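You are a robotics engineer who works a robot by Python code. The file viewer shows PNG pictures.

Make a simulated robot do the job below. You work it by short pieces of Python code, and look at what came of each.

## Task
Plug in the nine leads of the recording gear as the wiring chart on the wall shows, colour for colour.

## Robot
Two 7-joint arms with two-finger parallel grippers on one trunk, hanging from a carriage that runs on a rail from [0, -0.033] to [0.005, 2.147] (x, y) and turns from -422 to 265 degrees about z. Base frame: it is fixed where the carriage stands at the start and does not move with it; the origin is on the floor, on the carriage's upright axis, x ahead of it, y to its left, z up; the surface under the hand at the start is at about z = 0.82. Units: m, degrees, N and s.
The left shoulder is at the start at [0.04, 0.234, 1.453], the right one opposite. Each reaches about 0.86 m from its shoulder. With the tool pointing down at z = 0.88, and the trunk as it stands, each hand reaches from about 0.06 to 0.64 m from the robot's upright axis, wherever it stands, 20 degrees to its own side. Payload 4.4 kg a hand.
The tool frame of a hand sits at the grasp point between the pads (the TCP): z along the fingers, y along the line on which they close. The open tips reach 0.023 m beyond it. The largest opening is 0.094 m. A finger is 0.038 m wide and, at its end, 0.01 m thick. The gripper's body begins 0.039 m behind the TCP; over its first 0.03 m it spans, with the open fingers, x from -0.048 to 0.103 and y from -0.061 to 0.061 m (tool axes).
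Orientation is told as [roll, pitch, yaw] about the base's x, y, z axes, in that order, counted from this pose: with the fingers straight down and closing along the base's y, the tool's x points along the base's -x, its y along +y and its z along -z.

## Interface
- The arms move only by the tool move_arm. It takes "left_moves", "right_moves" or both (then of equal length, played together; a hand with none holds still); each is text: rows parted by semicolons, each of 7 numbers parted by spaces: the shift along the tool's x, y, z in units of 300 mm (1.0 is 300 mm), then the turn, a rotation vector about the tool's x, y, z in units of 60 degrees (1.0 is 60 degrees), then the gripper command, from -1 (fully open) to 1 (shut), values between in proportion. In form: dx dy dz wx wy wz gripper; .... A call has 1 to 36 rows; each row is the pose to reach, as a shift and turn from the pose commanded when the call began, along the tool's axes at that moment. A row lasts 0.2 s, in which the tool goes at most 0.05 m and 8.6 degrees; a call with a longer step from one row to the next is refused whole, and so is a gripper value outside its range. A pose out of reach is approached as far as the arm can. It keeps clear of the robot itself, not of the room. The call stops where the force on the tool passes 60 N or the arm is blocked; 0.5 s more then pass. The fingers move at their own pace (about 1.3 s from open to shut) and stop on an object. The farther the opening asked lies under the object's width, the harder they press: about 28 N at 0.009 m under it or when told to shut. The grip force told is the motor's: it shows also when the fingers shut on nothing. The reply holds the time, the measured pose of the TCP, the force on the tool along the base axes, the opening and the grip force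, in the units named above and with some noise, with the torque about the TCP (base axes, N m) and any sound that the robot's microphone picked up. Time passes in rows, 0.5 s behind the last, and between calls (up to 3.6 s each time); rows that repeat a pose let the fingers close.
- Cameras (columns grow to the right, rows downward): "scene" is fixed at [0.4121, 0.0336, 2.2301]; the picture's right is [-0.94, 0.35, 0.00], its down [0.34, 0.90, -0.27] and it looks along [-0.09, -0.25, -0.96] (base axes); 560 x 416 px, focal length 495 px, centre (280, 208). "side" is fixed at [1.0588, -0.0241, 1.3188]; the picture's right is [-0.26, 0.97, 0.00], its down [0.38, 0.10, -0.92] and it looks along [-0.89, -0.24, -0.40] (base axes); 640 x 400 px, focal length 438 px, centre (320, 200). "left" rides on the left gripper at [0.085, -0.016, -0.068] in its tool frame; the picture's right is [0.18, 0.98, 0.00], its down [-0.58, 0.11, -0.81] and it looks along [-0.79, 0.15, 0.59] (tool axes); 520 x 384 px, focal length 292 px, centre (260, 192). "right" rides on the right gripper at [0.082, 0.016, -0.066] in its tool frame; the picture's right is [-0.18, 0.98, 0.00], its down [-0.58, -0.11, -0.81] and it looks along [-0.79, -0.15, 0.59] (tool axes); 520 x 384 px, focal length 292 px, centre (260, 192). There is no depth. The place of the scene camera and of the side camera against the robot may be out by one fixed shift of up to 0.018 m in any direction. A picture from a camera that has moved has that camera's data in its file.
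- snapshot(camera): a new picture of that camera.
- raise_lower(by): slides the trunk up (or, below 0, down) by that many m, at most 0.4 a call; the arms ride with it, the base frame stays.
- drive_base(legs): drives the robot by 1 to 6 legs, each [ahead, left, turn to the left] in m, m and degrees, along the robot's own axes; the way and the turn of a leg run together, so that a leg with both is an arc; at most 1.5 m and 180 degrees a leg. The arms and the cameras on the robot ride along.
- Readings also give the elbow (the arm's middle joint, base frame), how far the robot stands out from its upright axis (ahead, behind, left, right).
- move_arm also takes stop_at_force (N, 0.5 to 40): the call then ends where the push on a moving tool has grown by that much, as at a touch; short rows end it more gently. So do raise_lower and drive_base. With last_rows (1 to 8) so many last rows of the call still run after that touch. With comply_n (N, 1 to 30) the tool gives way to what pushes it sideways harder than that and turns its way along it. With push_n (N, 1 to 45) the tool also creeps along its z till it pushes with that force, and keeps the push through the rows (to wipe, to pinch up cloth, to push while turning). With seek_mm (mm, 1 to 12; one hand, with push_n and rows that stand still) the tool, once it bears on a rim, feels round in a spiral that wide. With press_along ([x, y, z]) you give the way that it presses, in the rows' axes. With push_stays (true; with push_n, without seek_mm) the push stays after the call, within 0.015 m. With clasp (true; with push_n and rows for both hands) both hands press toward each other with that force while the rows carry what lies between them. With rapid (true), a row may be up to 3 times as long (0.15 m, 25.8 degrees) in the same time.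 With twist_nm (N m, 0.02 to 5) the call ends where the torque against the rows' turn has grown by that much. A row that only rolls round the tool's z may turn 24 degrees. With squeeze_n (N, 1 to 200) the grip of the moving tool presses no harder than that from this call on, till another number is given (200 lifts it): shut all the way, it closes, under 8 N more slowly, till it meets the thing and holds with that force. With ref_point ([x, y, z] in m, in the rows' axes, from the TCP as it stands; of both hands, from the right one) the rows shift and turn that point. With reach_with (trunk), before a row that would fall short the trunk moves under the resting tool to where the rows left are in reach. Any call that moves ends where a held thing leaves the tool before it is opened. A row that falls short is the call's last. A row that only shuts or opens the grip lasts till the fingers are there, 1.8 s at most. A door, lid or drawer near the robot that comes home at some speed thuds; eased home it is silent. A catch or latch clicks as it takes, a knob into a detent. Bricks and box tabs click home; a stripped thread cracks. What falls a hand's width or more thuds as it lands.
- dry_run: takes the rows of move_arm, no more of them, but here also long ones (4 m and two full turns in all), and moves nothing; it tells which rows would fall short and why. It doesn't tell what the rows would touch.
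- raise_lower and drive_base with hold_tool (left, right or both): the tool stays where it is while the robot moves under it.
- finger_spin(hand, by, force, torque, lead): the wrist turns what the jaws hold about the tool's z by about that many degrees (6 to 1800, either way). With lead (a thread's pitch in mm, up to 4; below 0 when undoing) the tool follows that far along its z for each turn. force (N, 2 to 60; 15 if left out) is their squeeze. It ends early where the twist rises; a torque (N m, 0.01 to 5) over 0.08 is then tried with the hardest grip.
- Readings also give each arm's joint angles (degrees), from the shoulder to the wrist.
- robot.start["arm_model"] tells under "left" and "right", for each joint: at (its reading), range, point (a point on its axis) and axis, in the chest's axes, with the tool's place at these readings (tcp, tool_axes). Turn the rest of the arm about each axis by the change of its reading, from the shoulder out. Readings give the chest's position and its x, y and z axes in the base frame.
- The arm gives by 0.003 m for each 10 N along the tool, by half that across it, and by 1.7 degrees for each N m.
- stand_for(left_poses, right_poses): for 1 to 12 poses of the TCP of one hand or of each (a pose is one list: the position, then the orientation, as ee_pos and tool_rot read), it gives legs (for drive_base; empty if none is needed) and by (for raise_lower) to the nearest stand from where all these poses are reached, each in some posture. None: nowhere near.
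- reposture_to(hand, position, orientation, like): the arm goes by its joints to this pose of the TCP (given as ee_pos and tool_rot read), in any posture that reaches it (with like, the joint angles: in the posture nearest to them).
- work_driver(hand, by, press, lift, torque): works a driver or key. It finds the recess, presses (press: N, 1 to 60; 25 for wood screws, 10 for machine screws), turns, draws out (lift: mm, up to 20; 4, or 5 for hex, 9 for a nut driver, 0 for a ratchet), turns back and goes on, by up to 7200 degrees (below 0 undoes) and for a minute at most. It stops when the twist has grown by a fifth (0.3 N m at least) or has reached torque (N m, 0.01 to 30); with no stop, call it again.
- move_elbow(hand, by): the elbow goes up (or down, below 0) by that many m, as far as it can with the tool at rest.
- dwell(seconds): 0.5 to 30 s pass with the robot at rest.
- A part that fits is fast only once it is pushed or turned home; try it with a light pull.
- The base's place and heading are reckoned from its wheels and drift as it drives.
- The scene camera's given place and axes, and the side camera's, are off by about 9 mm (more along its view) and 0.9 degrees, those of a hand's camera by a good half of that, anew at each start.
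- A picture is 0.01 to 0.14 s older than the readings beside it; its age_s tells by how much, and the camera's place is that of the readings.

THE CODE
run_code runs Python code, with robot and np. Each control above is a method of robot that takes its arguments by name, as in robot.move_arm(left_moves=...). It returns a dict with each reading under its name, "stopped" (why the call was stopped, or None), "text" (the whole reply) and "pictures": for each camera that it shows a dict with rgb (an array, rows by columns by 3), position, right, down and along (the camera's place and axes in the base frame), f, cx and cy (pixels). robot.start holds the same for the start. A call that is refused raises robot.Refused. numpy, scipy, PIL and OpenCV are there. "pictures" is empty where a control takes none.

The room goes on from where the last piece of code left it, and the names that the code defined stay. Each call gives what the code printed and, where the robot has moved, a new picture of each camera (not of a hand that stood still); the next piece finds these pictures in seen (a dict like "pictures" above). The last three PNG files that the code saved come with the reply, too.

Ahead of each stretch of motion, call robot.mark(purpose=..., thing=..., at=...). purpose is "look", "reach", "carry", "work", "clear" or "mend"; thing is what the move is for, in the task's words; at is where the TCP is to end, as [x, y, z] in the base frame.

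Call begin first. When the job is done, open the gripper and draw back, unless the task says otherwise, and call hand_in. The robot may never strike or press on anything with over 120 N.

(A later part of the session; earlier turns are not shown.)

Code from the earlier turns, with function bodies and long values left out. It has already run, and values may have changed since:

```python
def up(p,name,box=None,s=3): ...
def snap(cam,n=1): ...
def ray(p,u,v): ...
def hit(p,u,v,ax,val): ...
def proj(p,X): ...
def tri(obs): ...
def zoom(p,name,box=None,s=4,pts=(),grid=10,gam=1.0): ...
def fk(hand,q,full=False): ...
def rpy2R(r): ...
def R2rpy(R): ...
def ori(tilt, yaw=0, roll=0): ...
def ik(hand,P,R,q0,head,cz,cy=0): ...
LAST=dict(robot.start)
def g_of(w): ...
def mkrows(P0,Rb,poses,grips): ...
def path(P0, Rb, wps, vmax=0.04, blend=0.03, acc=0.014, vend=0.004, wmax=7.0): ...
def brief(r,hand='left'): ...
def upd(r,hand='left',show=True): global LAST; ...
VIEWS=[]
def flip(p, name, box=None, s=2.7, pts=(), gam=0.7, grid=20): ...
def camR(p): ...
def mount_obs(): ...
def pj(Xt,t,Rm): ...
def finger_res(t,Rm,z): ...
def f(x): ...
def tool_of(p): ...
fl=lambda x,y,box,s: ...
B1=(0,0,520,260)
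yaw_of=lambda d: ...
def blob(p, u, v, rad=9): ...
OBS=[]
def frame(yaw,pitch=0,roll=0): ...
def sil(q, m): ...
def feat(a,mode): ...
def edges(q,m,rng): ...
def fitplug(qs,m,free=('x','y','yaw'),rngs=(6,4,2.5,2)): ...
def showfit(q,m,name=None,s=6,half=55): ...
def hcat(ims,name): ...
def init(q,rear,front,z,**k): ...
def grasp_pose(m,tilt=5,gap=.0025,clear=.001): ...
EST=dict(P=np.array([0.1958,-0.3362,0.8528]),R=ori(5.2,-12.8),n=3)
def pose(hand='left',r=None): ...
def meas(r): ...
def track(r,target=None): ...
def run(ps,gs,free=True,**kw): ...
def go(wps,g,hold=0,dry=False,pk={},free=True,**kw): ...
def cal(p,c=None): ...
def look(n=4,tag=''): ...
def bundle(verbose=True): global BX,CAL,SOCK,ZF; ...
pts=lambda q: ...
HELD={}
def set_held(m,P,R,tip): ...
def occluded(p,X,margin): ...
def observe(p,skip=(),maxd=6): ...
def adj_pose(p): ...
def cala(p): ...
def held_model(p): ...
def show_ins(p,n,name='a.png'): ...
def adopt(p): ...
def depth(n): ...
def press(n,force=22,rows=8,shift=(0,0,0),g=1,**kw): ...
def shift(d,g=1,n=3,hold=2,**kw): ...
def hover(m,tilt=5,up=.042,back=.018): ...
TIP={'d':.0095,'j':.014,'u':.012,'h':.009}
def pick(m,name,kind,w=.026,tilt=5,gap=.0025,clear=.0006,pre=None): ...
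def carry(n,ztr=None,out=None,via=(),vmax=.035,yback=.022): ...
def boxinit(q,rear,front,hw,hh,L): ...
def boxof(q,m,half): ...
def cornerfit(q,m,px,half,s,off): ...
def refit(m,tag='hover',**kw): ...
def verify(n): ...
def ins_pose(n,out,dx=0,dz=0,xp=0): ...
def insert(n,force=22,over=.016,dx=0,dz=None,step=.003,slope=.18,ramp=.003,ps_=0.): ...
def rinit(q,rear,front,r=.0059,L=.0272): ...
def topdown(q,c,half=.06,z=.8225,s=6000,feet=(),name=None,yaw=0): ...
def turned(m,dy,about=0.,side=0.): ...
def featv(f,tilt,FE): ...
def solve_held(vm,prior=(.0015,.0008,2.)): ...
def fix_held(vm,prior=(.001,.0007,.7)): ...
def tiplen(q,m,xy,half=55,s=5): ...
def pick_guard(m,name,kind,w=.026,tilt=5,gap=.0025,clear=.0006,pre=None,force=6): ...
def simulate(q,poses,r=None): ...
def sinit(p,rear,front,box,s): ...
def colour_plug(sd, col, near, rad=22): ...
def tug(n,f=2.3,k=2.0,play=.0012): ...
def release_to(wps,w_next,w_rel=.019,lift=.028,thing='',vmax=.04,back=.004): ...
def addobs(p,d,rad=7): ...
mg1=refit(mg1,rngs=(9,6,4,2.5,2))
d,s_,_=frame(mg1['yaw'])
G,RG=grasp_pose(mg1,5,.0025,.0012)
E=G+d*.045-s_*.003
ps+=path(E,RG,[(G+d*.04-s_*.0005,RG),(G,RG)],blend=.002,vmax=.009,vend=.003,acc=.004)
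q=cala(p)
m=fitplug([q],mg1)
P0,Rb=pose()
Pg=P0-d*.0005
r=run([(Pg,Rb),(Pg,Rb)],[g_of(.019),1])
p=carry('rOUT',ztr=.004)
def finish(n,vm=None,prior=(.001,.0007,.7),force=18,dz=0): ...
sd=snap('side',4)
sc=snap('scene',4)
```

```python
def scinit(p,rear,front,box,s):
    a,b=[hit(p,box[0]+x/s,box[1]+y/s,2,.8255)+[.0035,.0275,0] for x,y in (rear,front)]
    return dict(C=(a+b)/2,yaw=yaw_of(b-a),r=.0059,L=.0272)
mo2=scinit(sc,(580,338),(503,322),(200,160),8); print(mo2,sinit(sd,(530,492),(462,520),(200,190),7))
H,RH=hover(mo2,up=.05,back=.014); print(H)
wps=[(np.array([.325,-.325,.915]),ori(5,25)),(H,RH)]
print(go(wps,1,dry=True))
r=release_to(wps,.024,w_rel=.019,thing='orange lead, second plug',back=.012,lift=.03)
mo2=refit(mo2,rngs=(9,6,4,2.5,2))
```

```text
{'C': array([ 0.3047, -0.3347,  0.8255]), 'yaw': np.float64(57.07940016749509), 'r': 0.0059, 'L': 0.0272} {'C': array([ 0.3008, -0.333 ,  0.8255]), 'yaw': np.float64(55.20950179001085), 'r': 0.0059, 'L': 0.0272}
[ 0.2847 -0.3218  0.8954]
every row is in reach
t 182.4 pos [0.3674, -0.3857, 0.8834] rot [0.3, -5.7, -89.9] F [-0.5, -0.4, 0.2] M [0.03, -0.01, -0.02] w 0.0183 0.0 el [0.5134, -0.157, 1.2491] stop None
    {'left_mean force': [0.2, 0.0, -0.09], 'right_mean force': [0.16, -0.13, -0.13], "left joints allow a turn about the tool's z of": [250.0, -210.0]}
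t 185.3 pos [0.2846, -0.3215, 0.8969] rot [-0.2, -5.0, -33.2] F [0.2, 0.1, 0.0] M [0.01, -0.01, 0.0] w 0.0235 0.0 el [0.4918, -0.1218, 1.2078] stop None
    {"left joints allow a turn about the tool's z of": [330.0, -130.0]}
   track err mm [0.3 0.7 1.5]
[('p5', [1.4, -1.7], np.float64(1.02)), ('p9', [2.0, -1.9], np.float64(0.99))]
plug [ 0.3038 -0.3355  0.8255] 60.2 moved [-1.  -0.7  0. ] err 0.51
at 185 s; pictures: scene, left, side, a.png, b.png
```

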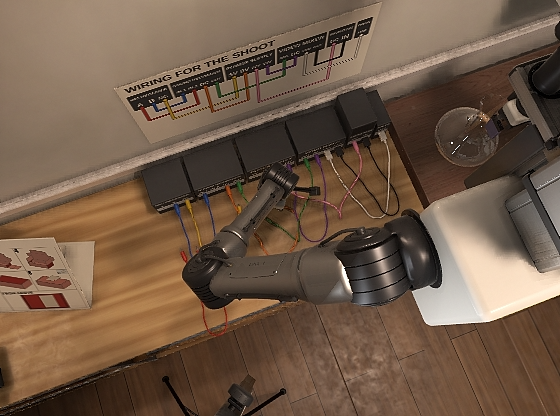

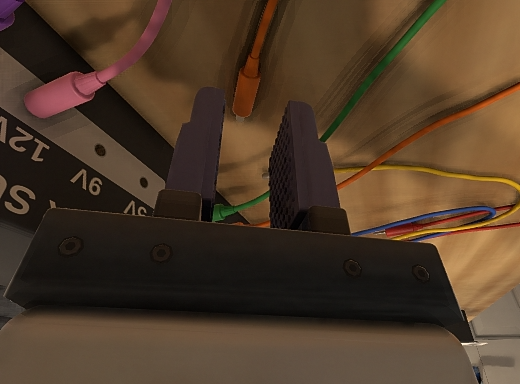

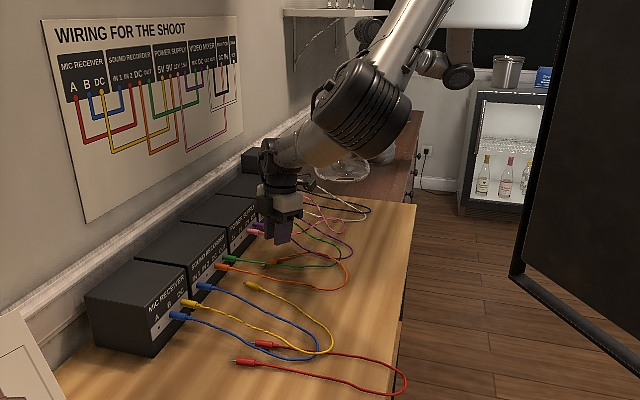

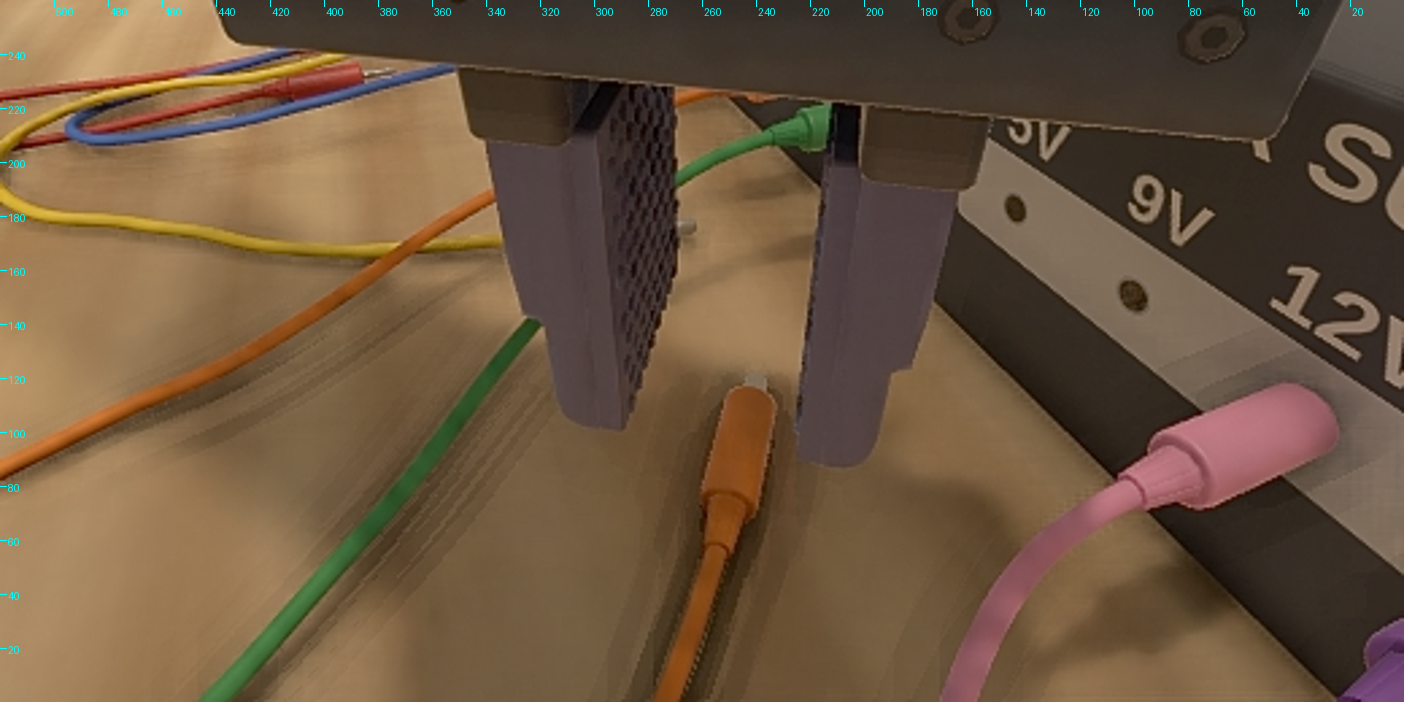

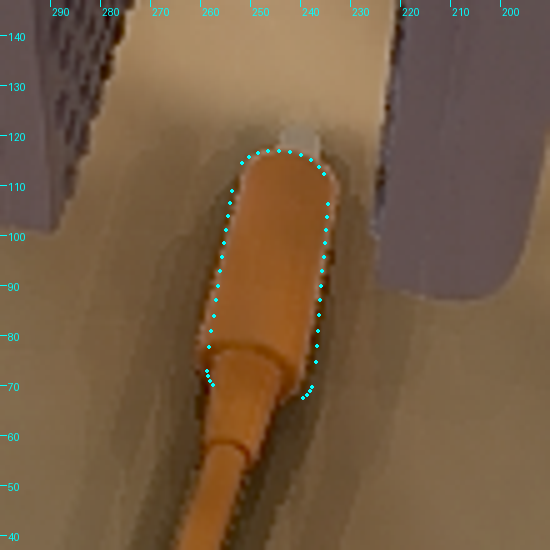

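```python
q=cala(VIEWS[-1]); mm=turned(mo2,-3.7,.008); showfit(q,mm,'b.png',s=5)
r=pick(mm,'orange','d',w=.024,clear=.001)
assert .009<r['left_grip_width']<.012
p=carry('p9',ztr=.004)
```

```text
t 187.4 pos [0.2955, -0.331, 0.8462] rot [-0.2, -5.0, -33.3] F [-0.2, 0.8, -0.9] M [-0.02, 0.01, -0.02] w 0.0104 27.8 el [0.4705, -0.126, 1.1876] stop None
    {'left_mean force': [-0.26, -0.07, -0.06], 'right_mean force': [-0.01, 0.06, -0.14], "left joints allow a turn about the tool's z of": [320.0, -130.0]}
   track err mm [ 0.  -0.6  0.7]
held front [-0.0216  0.      0.0218] tilt 5.0
t 190.3 pos [0.2811, -0.37, 0.8839] rot [-0.2, -5.0, -90.3] F [0.5, -0.1, 0.3] M [0.05, 0.01, 0.02] w 0.0104 27.9 el [0.4827, -0.1701, 1.2243] stop None
    {"left joints allow a turn about the tool's z of": [260.0, -190.0]}
   track err mm [ 0.3  0.3 -1.1]
[('IN2', [-0.8, 1.8], np.float64(1.06))]
CAL [ 0.001   0.0033 -0.0062] [ 0.0485 -0.2037 -0.2209] sp,y,sl,z,zs [ 0.034  -0.409  -0.0017  0.8646 -0.0004] sd [0.     0.0005 0.001  0.0007 0.0006] ux [ 0.591   0.4701  0.3151  0.1601  0.005  -0.0822] cost 54.63451413238178 553
adj [ 0.1  0.4 -0.5]
tip-socket mm [ 0.2  6.6 -0.5]
at 190 s; pictures: scene, left, side, b.png, a.png
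```

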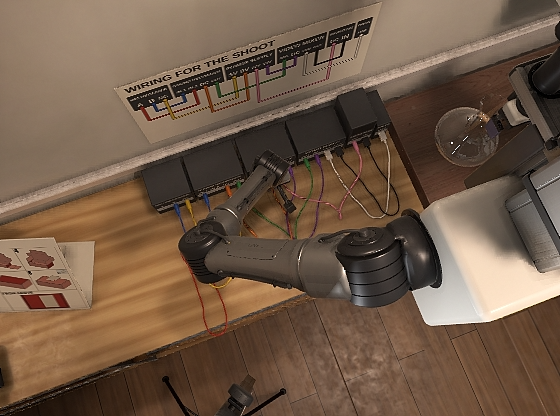

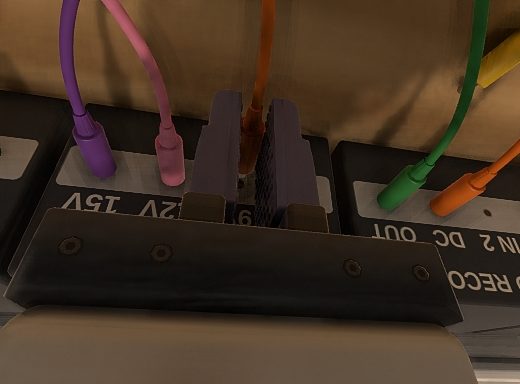

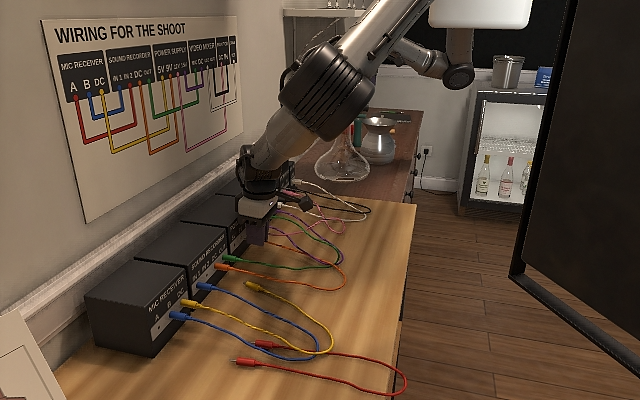

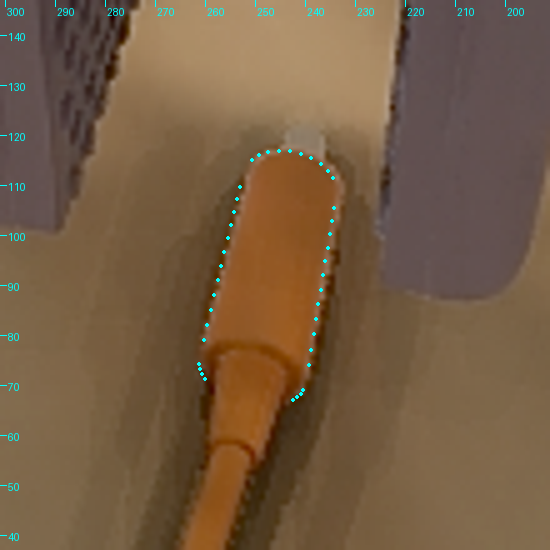

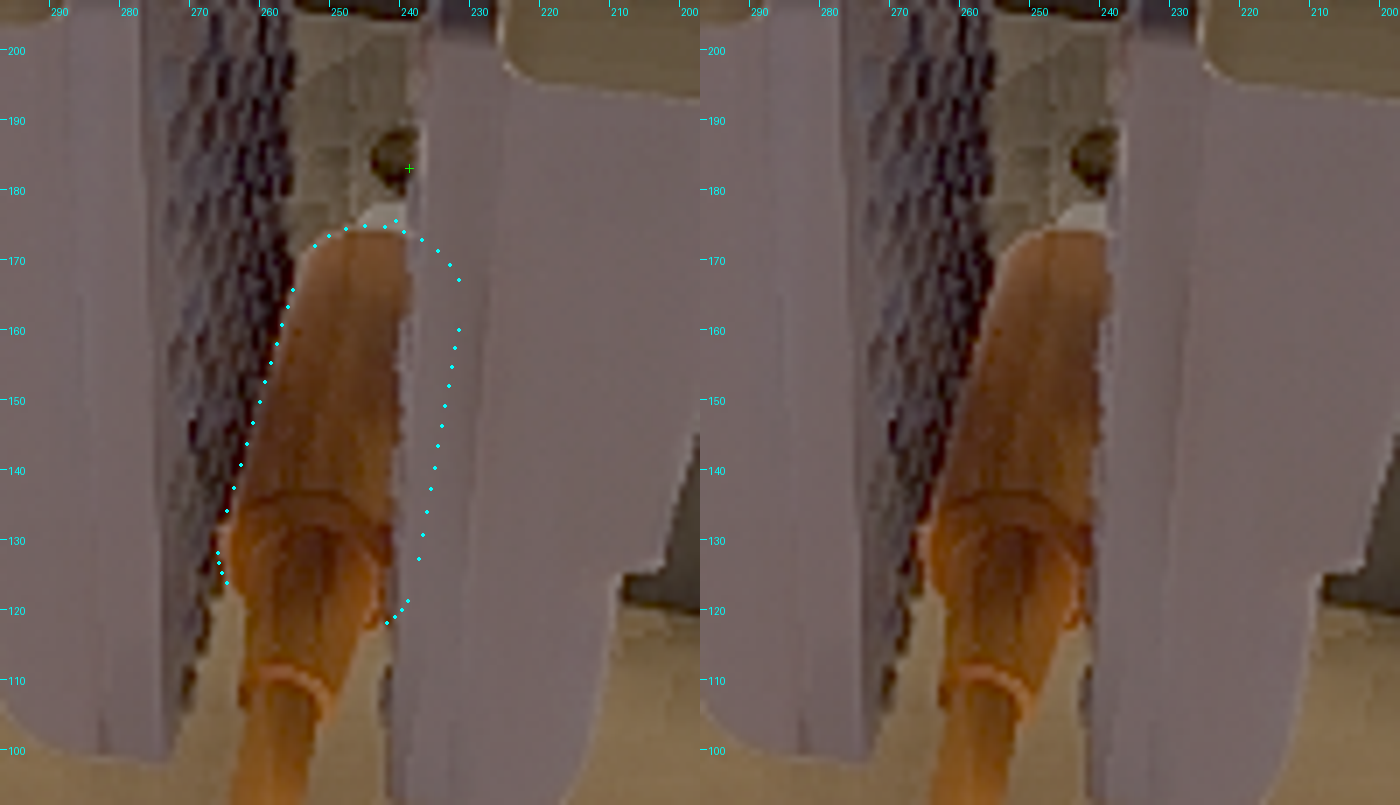

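```python
OBS.append((p,'p9',238.8,184.2)); bundle(False); adopt(p); ppre=p
ok=finish('p9',[174.4,137.2,112.0])
sd=snap('side',4); zoom(sd,'b.png',(190,230,370,380),7.5,gam=.7)
sc=snap('scene',4); zoom(sc,'c.png',(165,170,300,290),9,gam=.7)
```

```text
fwd,up,nose-down [ 0.0008 -0.0001  0.6159] [ 0.1  0.9 -0.9  0.8 -0.2  0.9] sd [0.0006 0.0005 0.3992]
t 193.0 pos [0.2803, -0.3854, 0.8849] rot [-0.1, -4.4, -90.2] F [0.9, 7.0, -0.2] M [0.09, -0.01, 0.02] w 0.0104 28.1 el [0.4759, -0.1792, 1.2233] stop stopped in row 11 (left hand): the force on the tool changed by as much as was asked; the commanded pose now lies on the row's line, as far along as the tool got
    {"left joints allow a turn about the tool's z of": [260.0, -190.0], 'heard': 'snap', 'stopped in row 11 (left hand)': "the force on the tool changed by as much as was asked; the commanded pose now lies on the row's line, as far along as the tool got"}
   shoulder-socket mm [-0.9 -0.4 -0.5]
t 194.0 pos [0.2809, -0.3858, 0.8847] rot [0.0, -5.7, -90.1] F [0.0, -5.5, -3.2] M [0.02, -0.02, 0.0] w 0.0104 28.1 el [0.4761, -0.1769, 1.2217] stop None
    {'left_mean force': [0.35, -3.34, -2.77], 'right_mean force': [0.0, -0.27, -0.11], "left joints allow a turn about the tool's z of": [260.0, -190.0]}
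   shoulder-socket mm [-0.3 -1.1 -0. ]
tip-socket mm [ -0.3 -10.6  -0. ]
   seated gap mm -1.1
OK
at 194 s; pictures: scene, left, side, a.png, b.png, c.png
```

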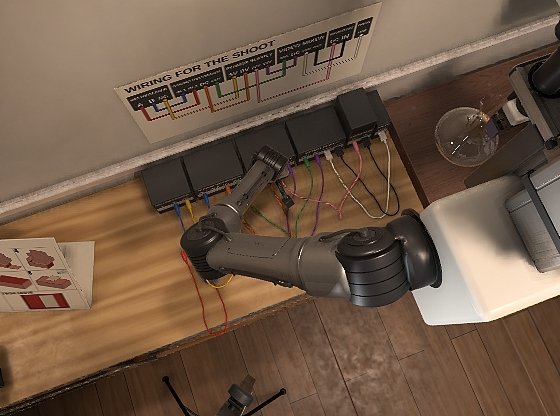

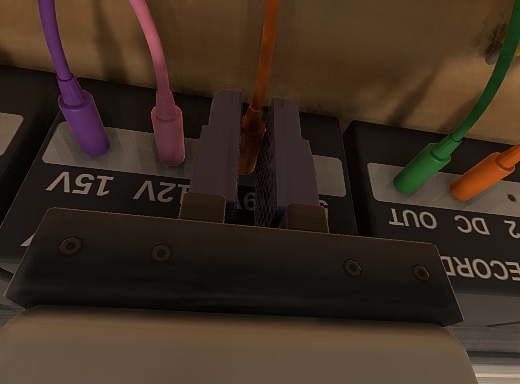

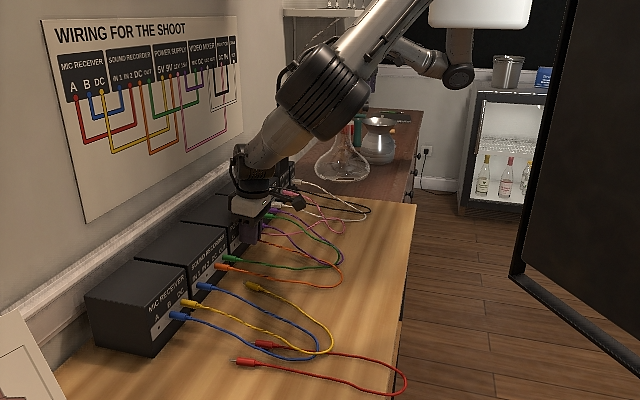

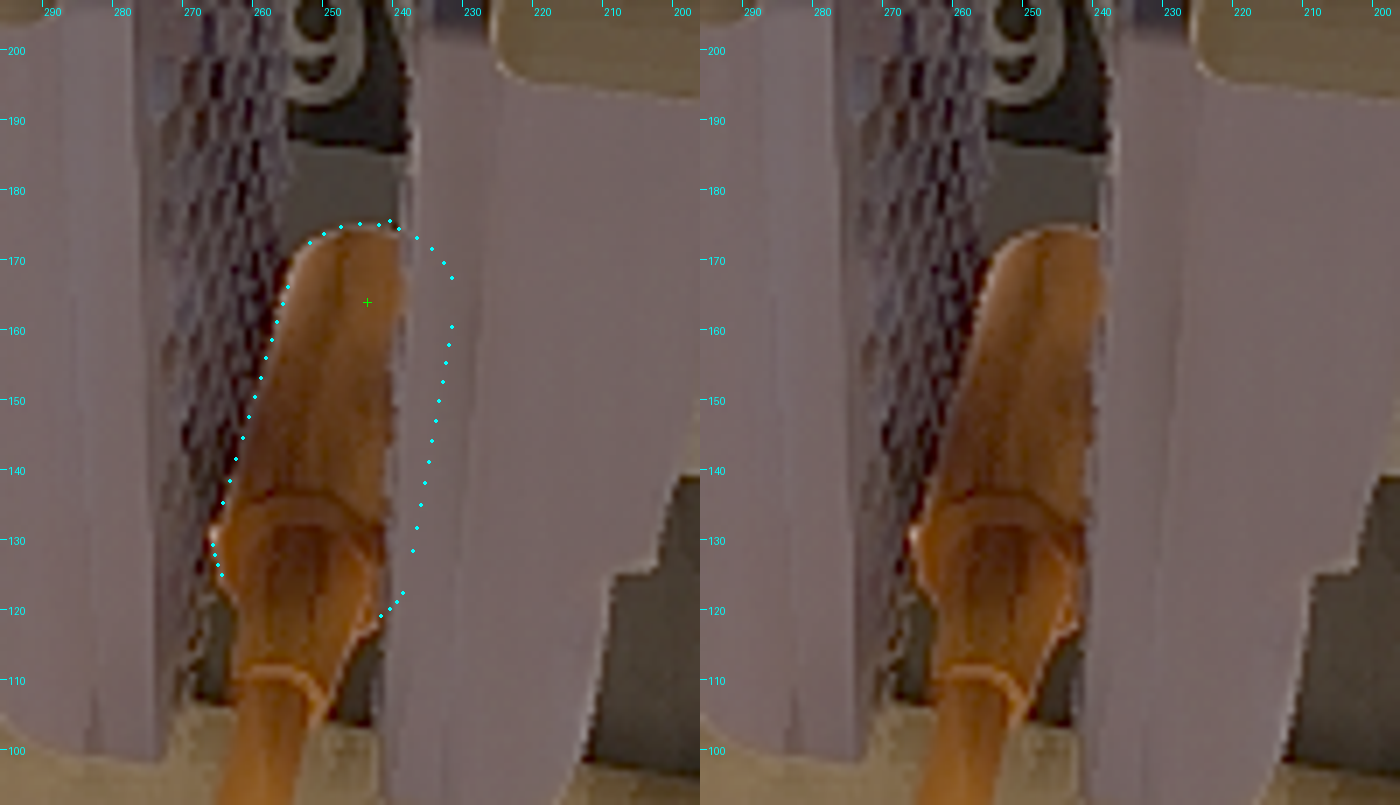

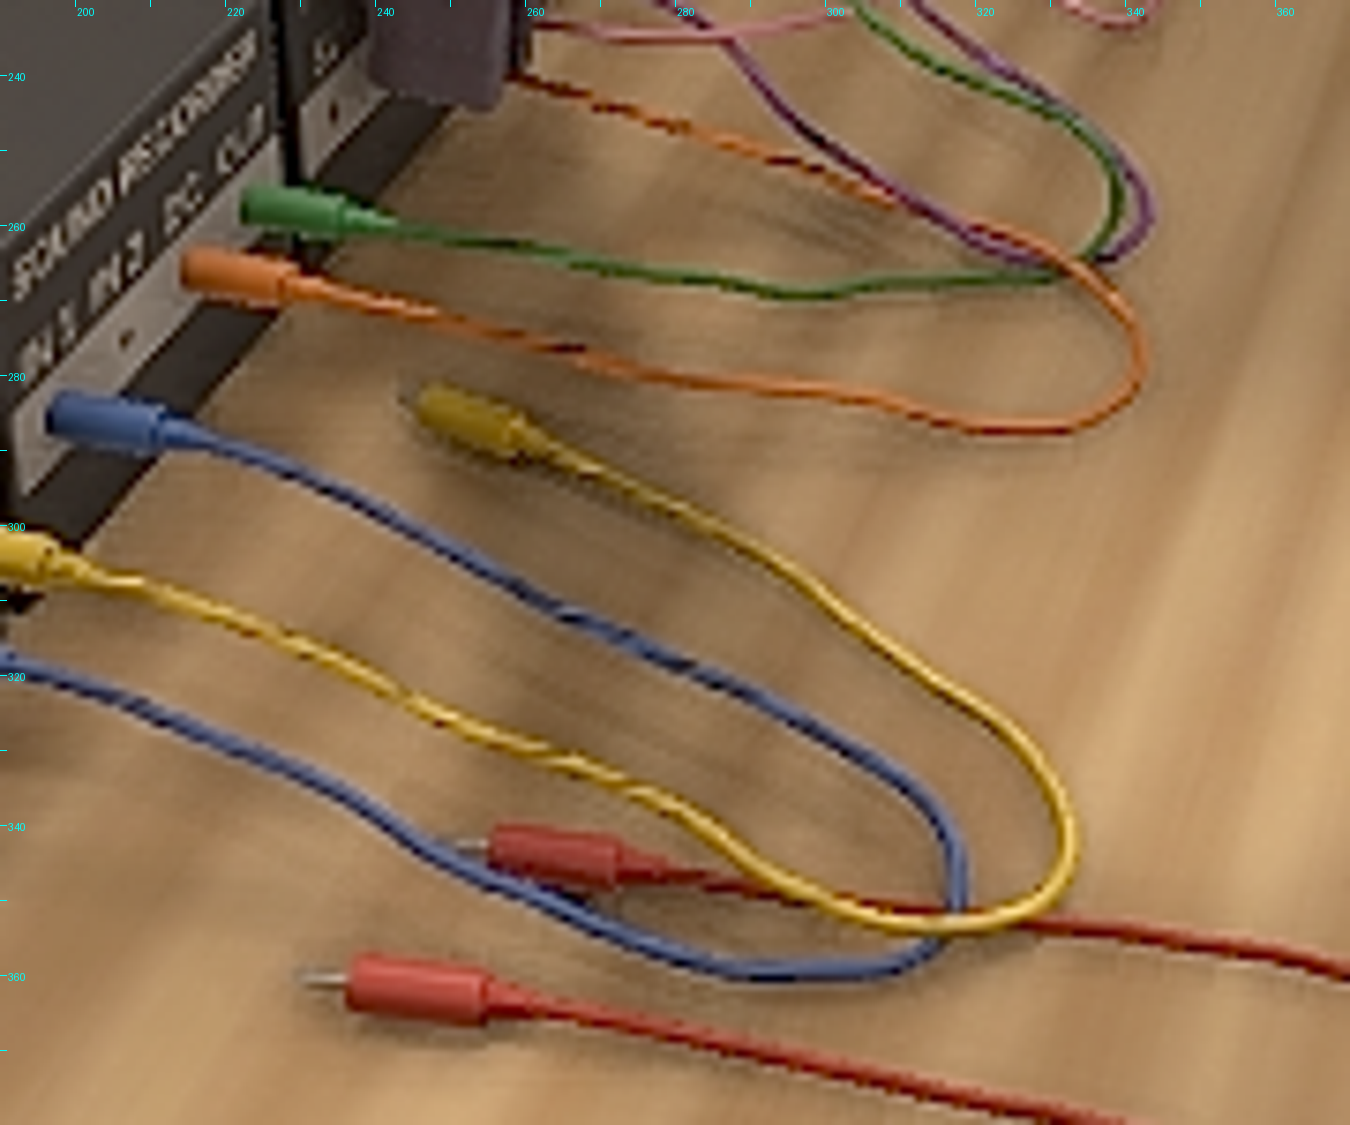

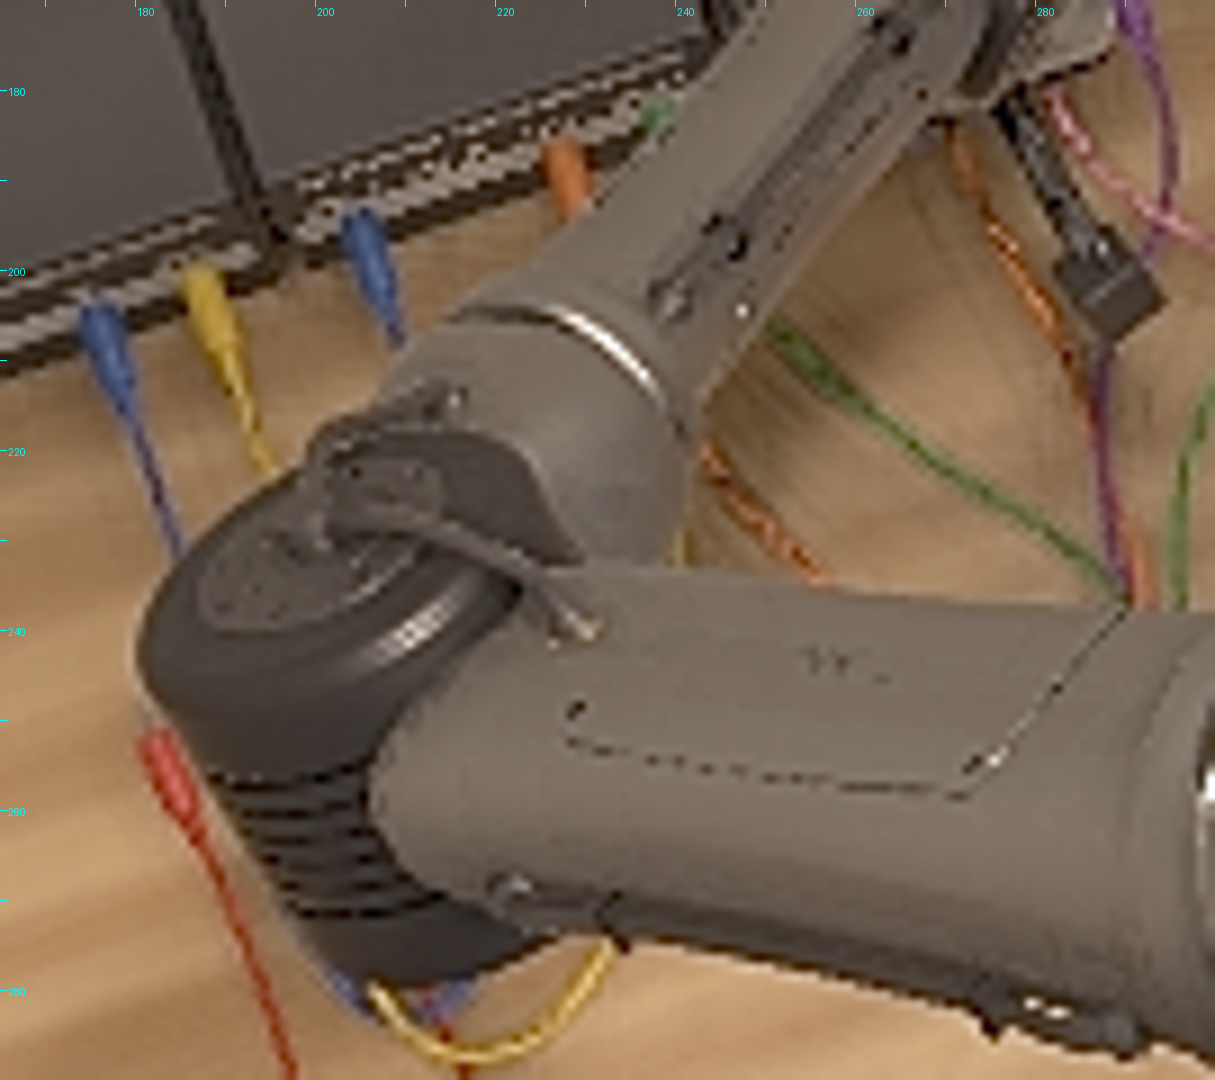

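```python
vv=[v for v in VIEWS if v['tag']=='pre rOUT'][0]; qa=cala(vv)
hg2=[v for v in VIEWS if v['tag']=='hover'][-2]; qb=cala(hg2)
m0=sinit(sd,(520,428),(425,404),(190,230),7.5); m0['C'][0]+=.001; print(m0)
my2=fitplug([qa,qb],m0,rngs=(8,5,3,2)); print(my2)
hcat([showfit(qa,my2,half=45,s=6),showfit(qb,my2,half=45,s=6)],'a.png')
# strands: side rays cut with the planes seen from the hand camera
def strand(q,uv,side_pts):
    A=np.array([ray(q,*x)[1] for x in uv]); o=q['position']; out=[]
    for s in side_pts:
        oo,dd=ray(sd,*s); oo=oo+[-.004,-.0007,0]; ts=np.linspace(.55,1.0,900); X=oo+ts[:,None]*dd; U=proj(q,X)
        poly=np.concatenate([np.linspace(uv[i],uv[i+1],20) for i in range(len(uv)-1)])
        e=np.min(np.linalg.norm(U[:,None]-poly[None],axis=2),1); j=np.argmin(e); out.append(np.r_[X[j],e[j]])
    return np.array(out)
S=lambda pts:[(190+x/7.5,230+y/7.5) for x,y in pts]
print(strand(qa,[(322,152),(335,110),(345,70),(351,30),(353,0)],S([(380,302),(450,322),(520,339),(600,358)])))
hy=[v for v in VIEWS if v['tag']=='hover'][-4]
print(strand(cala(hy),[fl(*x,B1,2.7) for x in [(530,305),(440,450),(345,590),(290,700)]],S([(300,478),(400,520),(500,578),(600,630),(700,674)])))
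```

```text
{'C': array([ 0.3917, -0.3362,  0.8255]), 'yaw': np.float64(-7.6103479035247), 'r': 0.0059, 'L': 0.0272}
{'C': array([ 0.3928, -0.3361,  0.8255]), 'yaw': np.float64(-14.487505606534254), 'r': 0.0059, 'L': 0.0272, 'err': 0.29963249299609307}
[[ 0.4002 -0.3556  0.8623  0.2102]
 [ 0.3979 -0.3376  0.8578  0.6848]
 [ 0.3939 -0.3204  0.8531  0.4759]
 [ 0.3865 -0.3018  0.8458 61.525 ]]
[[ 0.4736 -0.3429  0.8611 23.2886]
 [ 0.4752 -0.3173  0.8552  1.3263]
 [ 0.4809 -0.2903  0.8481  0.1081]
 [ 0.4848 -0.2646  0.8414  1.0578]
 [ 0.4765 -0.2439  0.8268 91.8259]]
at 194 s; pictures: a.png
```

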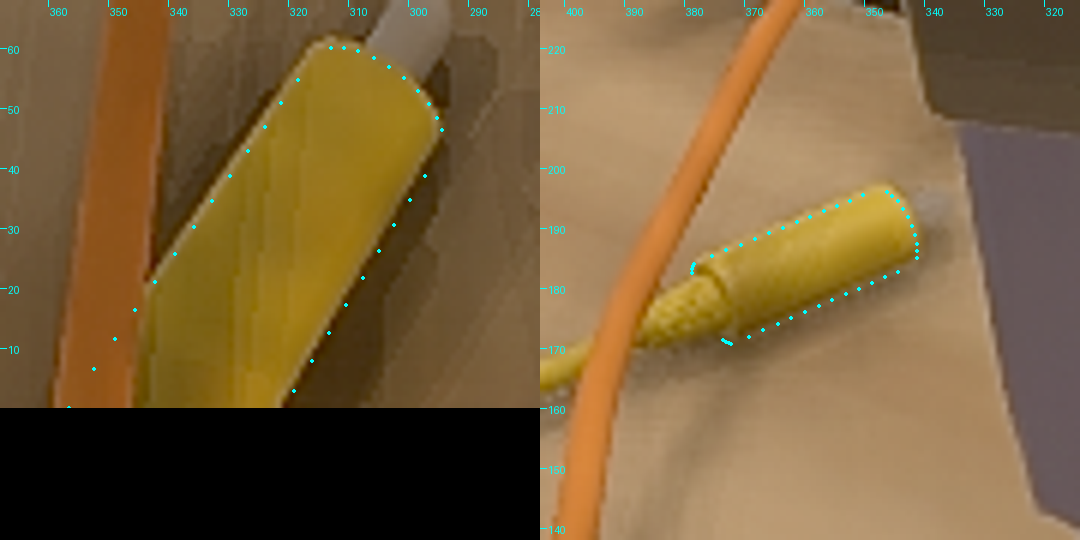

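```python
my2['yaw']=-15.
G,RG=grasp_pose(my2,5,.007,.001); print(G)
L=G+[0,0,.0155]; E=L+[.040,0,0]
P0,Rb=pose(); Fy=LAST['left_mean force'][1]
robot.mark(purpose='clear',thing='let go of the orange plug',at=(P0+[0,0,.03]).tolist())
run([(P0,Rb)],[g_of(.019)],free=False)
EST['P']=(P0+[0,.0008-min(Fy,0)*.0005,.0002])*.6+EST['P']*.4; EST['n']=1
P0,Rb=pose()
robot.mark(purpose='reach',thing='yellow lead, second plug, from the side under the orange strand',at=L.tolist())
ps=path(P0,Rb,[(P0+[0,.008,.034],Rb),(np.r_[E[:2],.918],RG),(E,RG)],blend=.018,vmax=.035,vend=.005)
ps+=path(E,RG,[(L,RG)],vmax=.013,vend=.003,acc=.006); ps+=[ps[-1]]
r=run(ps,[g_of(.020)]*len(ps))
p=look(4,'at yellow'); q=cala(p); m=fitplug([q],my2); print(m['C']-my2['C'],m['yaw'],m['err']); flip(p,'a.png',(0,0,520,260)); showfit(q,m,'b.png',half=60,s=6)
```

```text
[ 0.3965 -0.3223  0.8454]
t 195.4 pos [0.2816, -0.3851, 0.8845] rot [-0.1, -5.6, -90.2] F [0.2, -0.9, 1.4] M [-0.03, -0.01, -0.01] w 0.0188 0.0 el [0.4766, -0.1772, 1.2221] stop None
    {'left_mean force': [-0.07, -0.64, -0.25], 'right_mean force': [-0.35, -0.01, -0.06], "left joints allow a turn about the tool's z of": [260.0, -190.0]}
t 199.1 pos [0.3968, -0.3225, 0.8606] rot [-0.3, -4.9, -104.9] F [0.8, -0.1, 1.0] M [-0.02, 0.04, 0.02] w 0.0194 0.1 el [0.5316, -0.1282, 1.2597] stop None
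    {"left joints allow a turn about the tool's z of": [240.0, -230.0]}
   track err mm [ 0.1  0.1 -0.1]
[-0.      0.0002  0.    ] -14.233154209674357 0.23331556954470634
at 199 s; pictures: scene, left, side, a.png, b.png
```

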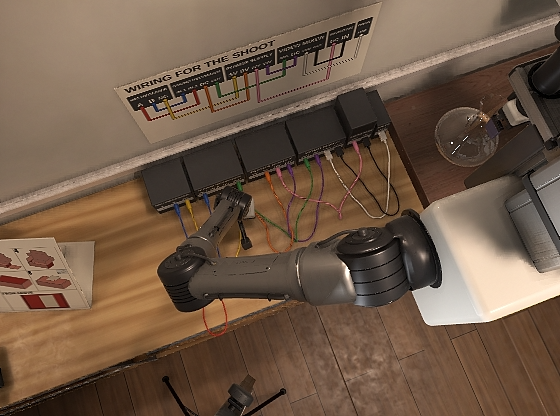

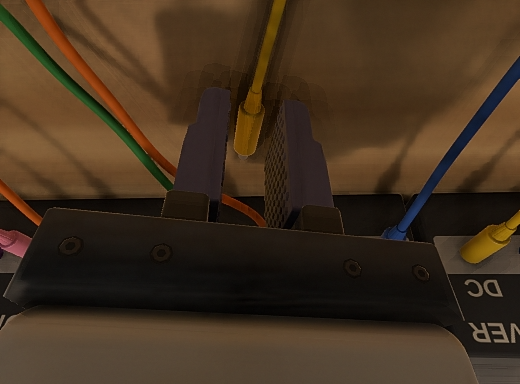

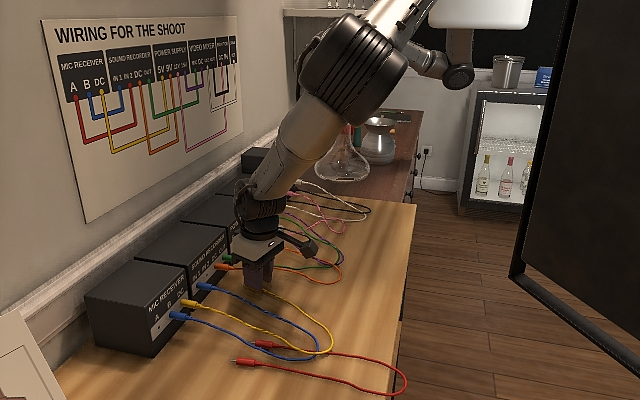

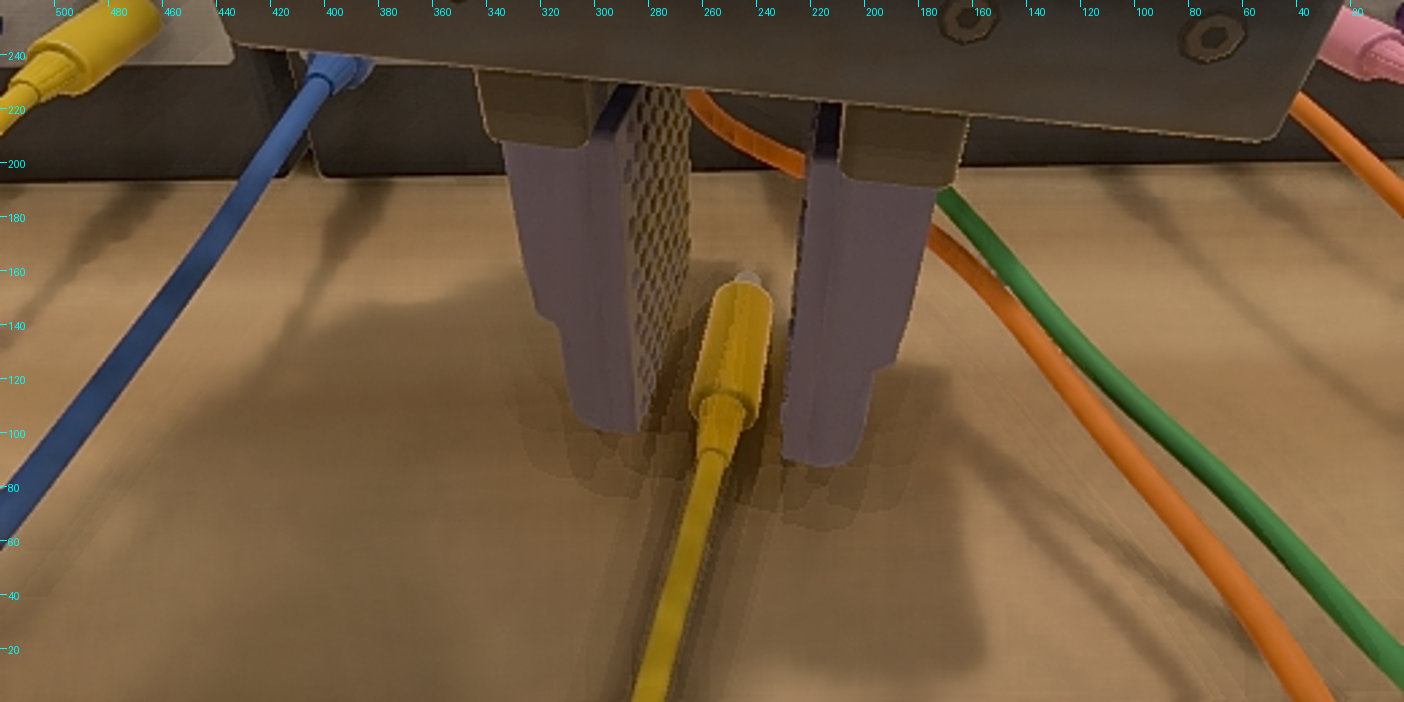

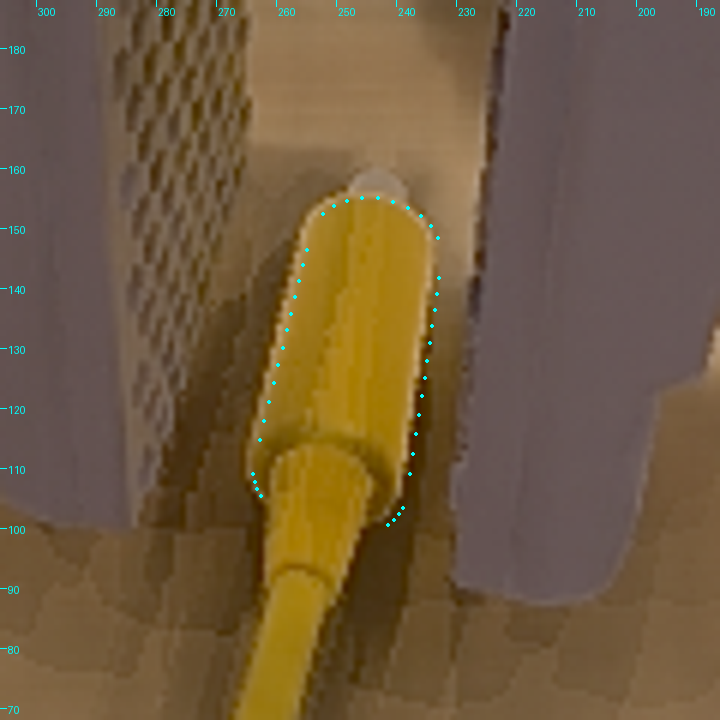

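```python
import inspect
print(pose())
print(my2, TIP)
```

```text
(array([ 0.3965, -0.3222,  0.8608]), array([[ 0.2567,  0.9662, -0.0242],
       [ 0.9627, -0.2578, -0.0826],
       [-0.086 , -0.0021, -0.9963]]))
{'C': array([ 0.3928, -0.3361,  0.8255]), 'yaw': -15.0, 'r': 0.0059, 'L': 0.0272, 'err': 0.29963249299609307} {'d': 0.0095, 'j': 0.014, 'u': 0.008, 'h': 0.007}
at 199 s; pictures: none, as the robot has not moved
```

```python
p=snap('left',3); flip(p,'a.png',(0,0,520,384))
sd=snap('side',4); zoom(sd,'b.png',(140,190,460,400),3)
sc=snap('scene',4); zoom(sc,'c.png',(140,30,460,260),3)
print(HELD, SOCK if 'SOCK' in globals() else '')
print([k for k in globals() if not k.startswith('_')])
```

```text
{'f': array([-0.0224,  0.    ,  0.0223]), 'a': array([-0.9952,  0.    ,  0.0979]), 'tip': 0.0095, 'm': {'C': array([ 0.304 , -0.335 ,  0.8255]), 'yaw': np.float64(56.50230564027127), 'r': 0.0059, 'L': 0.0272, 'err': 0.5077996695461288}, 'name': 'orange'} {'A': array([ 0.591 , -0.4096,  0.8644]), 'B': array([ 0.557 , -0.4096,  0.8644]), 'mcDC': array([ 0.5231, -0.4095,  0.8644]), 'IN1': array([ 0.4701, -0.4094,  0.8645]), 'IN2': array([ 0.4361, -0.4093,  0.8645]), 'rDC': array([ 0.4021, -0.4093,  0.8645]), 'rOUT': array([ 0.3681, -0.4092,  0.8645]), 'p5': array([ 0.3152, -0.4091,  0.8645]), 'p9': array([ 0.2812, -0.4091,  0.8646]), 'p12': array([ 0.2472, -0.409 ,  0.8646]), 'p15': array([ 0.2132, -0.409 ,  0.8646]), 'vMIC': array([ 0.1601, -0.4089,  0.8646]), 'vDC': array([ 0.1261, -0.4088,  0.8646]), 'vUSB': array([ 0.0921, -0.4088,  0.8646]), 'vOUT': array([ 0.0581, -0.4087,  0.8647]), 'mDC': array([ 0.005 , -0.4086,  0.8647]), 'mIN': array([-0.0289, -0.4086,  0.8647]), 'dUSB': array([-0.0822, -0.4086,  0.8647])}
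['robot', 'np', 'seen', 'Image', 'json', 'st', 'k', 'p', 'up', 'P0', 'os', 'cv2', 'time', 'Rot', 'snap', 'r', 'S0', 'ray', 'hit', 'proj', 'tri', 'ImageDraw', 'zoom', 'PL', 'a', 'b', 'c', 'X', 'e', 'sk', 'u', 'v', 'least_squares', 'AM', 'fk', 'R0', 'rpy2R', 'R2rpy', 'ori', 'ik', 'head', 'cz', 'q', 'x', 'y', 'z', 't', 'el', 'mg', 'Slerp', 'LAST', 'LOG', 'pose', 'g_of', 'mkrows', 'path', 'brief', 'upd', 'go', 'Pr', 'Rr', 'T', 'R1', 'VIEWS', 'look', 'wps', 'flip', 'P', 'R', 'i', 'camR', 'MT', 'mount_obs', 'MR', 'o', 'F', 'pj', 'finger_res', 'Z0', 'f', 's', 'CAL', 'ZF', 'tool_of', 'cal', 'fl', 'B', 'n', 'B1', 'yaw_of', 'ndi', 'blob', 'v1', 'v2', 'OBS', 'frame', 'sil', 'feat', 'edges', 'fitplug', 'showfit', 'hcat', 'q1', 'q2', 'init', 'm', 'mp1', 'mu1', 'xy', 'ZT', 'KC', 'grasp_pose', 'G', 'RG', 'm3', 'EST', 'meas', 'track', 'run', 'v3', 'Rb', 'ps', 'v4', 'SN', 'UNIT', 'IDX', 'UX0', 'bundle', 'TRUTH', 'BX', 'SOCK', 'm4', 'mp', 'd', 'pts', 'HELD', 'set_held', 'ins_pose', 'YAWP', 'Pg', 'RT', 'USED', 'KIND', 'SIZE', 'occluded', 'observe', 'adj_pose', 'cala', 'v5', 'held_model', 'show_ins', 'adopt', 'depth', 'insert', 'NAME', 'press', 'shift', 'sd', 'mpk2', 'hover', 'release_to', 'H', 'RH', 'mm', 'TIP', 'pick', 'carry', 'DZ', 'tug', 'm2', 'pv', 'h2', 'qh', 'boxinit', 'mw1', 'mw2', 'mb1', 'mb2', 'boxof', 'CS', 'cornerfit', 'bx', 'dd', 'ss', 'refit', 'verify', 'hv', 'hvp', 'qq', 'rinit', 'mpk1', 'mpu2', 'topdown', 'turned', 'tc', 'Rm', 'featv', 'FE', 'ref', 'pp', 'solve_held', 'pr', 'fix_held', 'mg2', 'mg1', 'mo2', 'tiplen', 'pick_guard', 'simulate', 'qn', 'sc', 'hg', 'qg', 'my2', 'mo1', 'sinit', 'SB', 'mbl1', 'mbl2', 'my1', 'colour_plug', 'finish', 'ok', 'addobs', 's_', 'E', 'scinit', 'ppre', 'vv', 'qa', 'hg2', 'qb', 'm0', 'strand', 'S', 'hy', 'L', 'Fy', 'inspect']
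at 199 s; pictures: a.png, b.png, c.png
```

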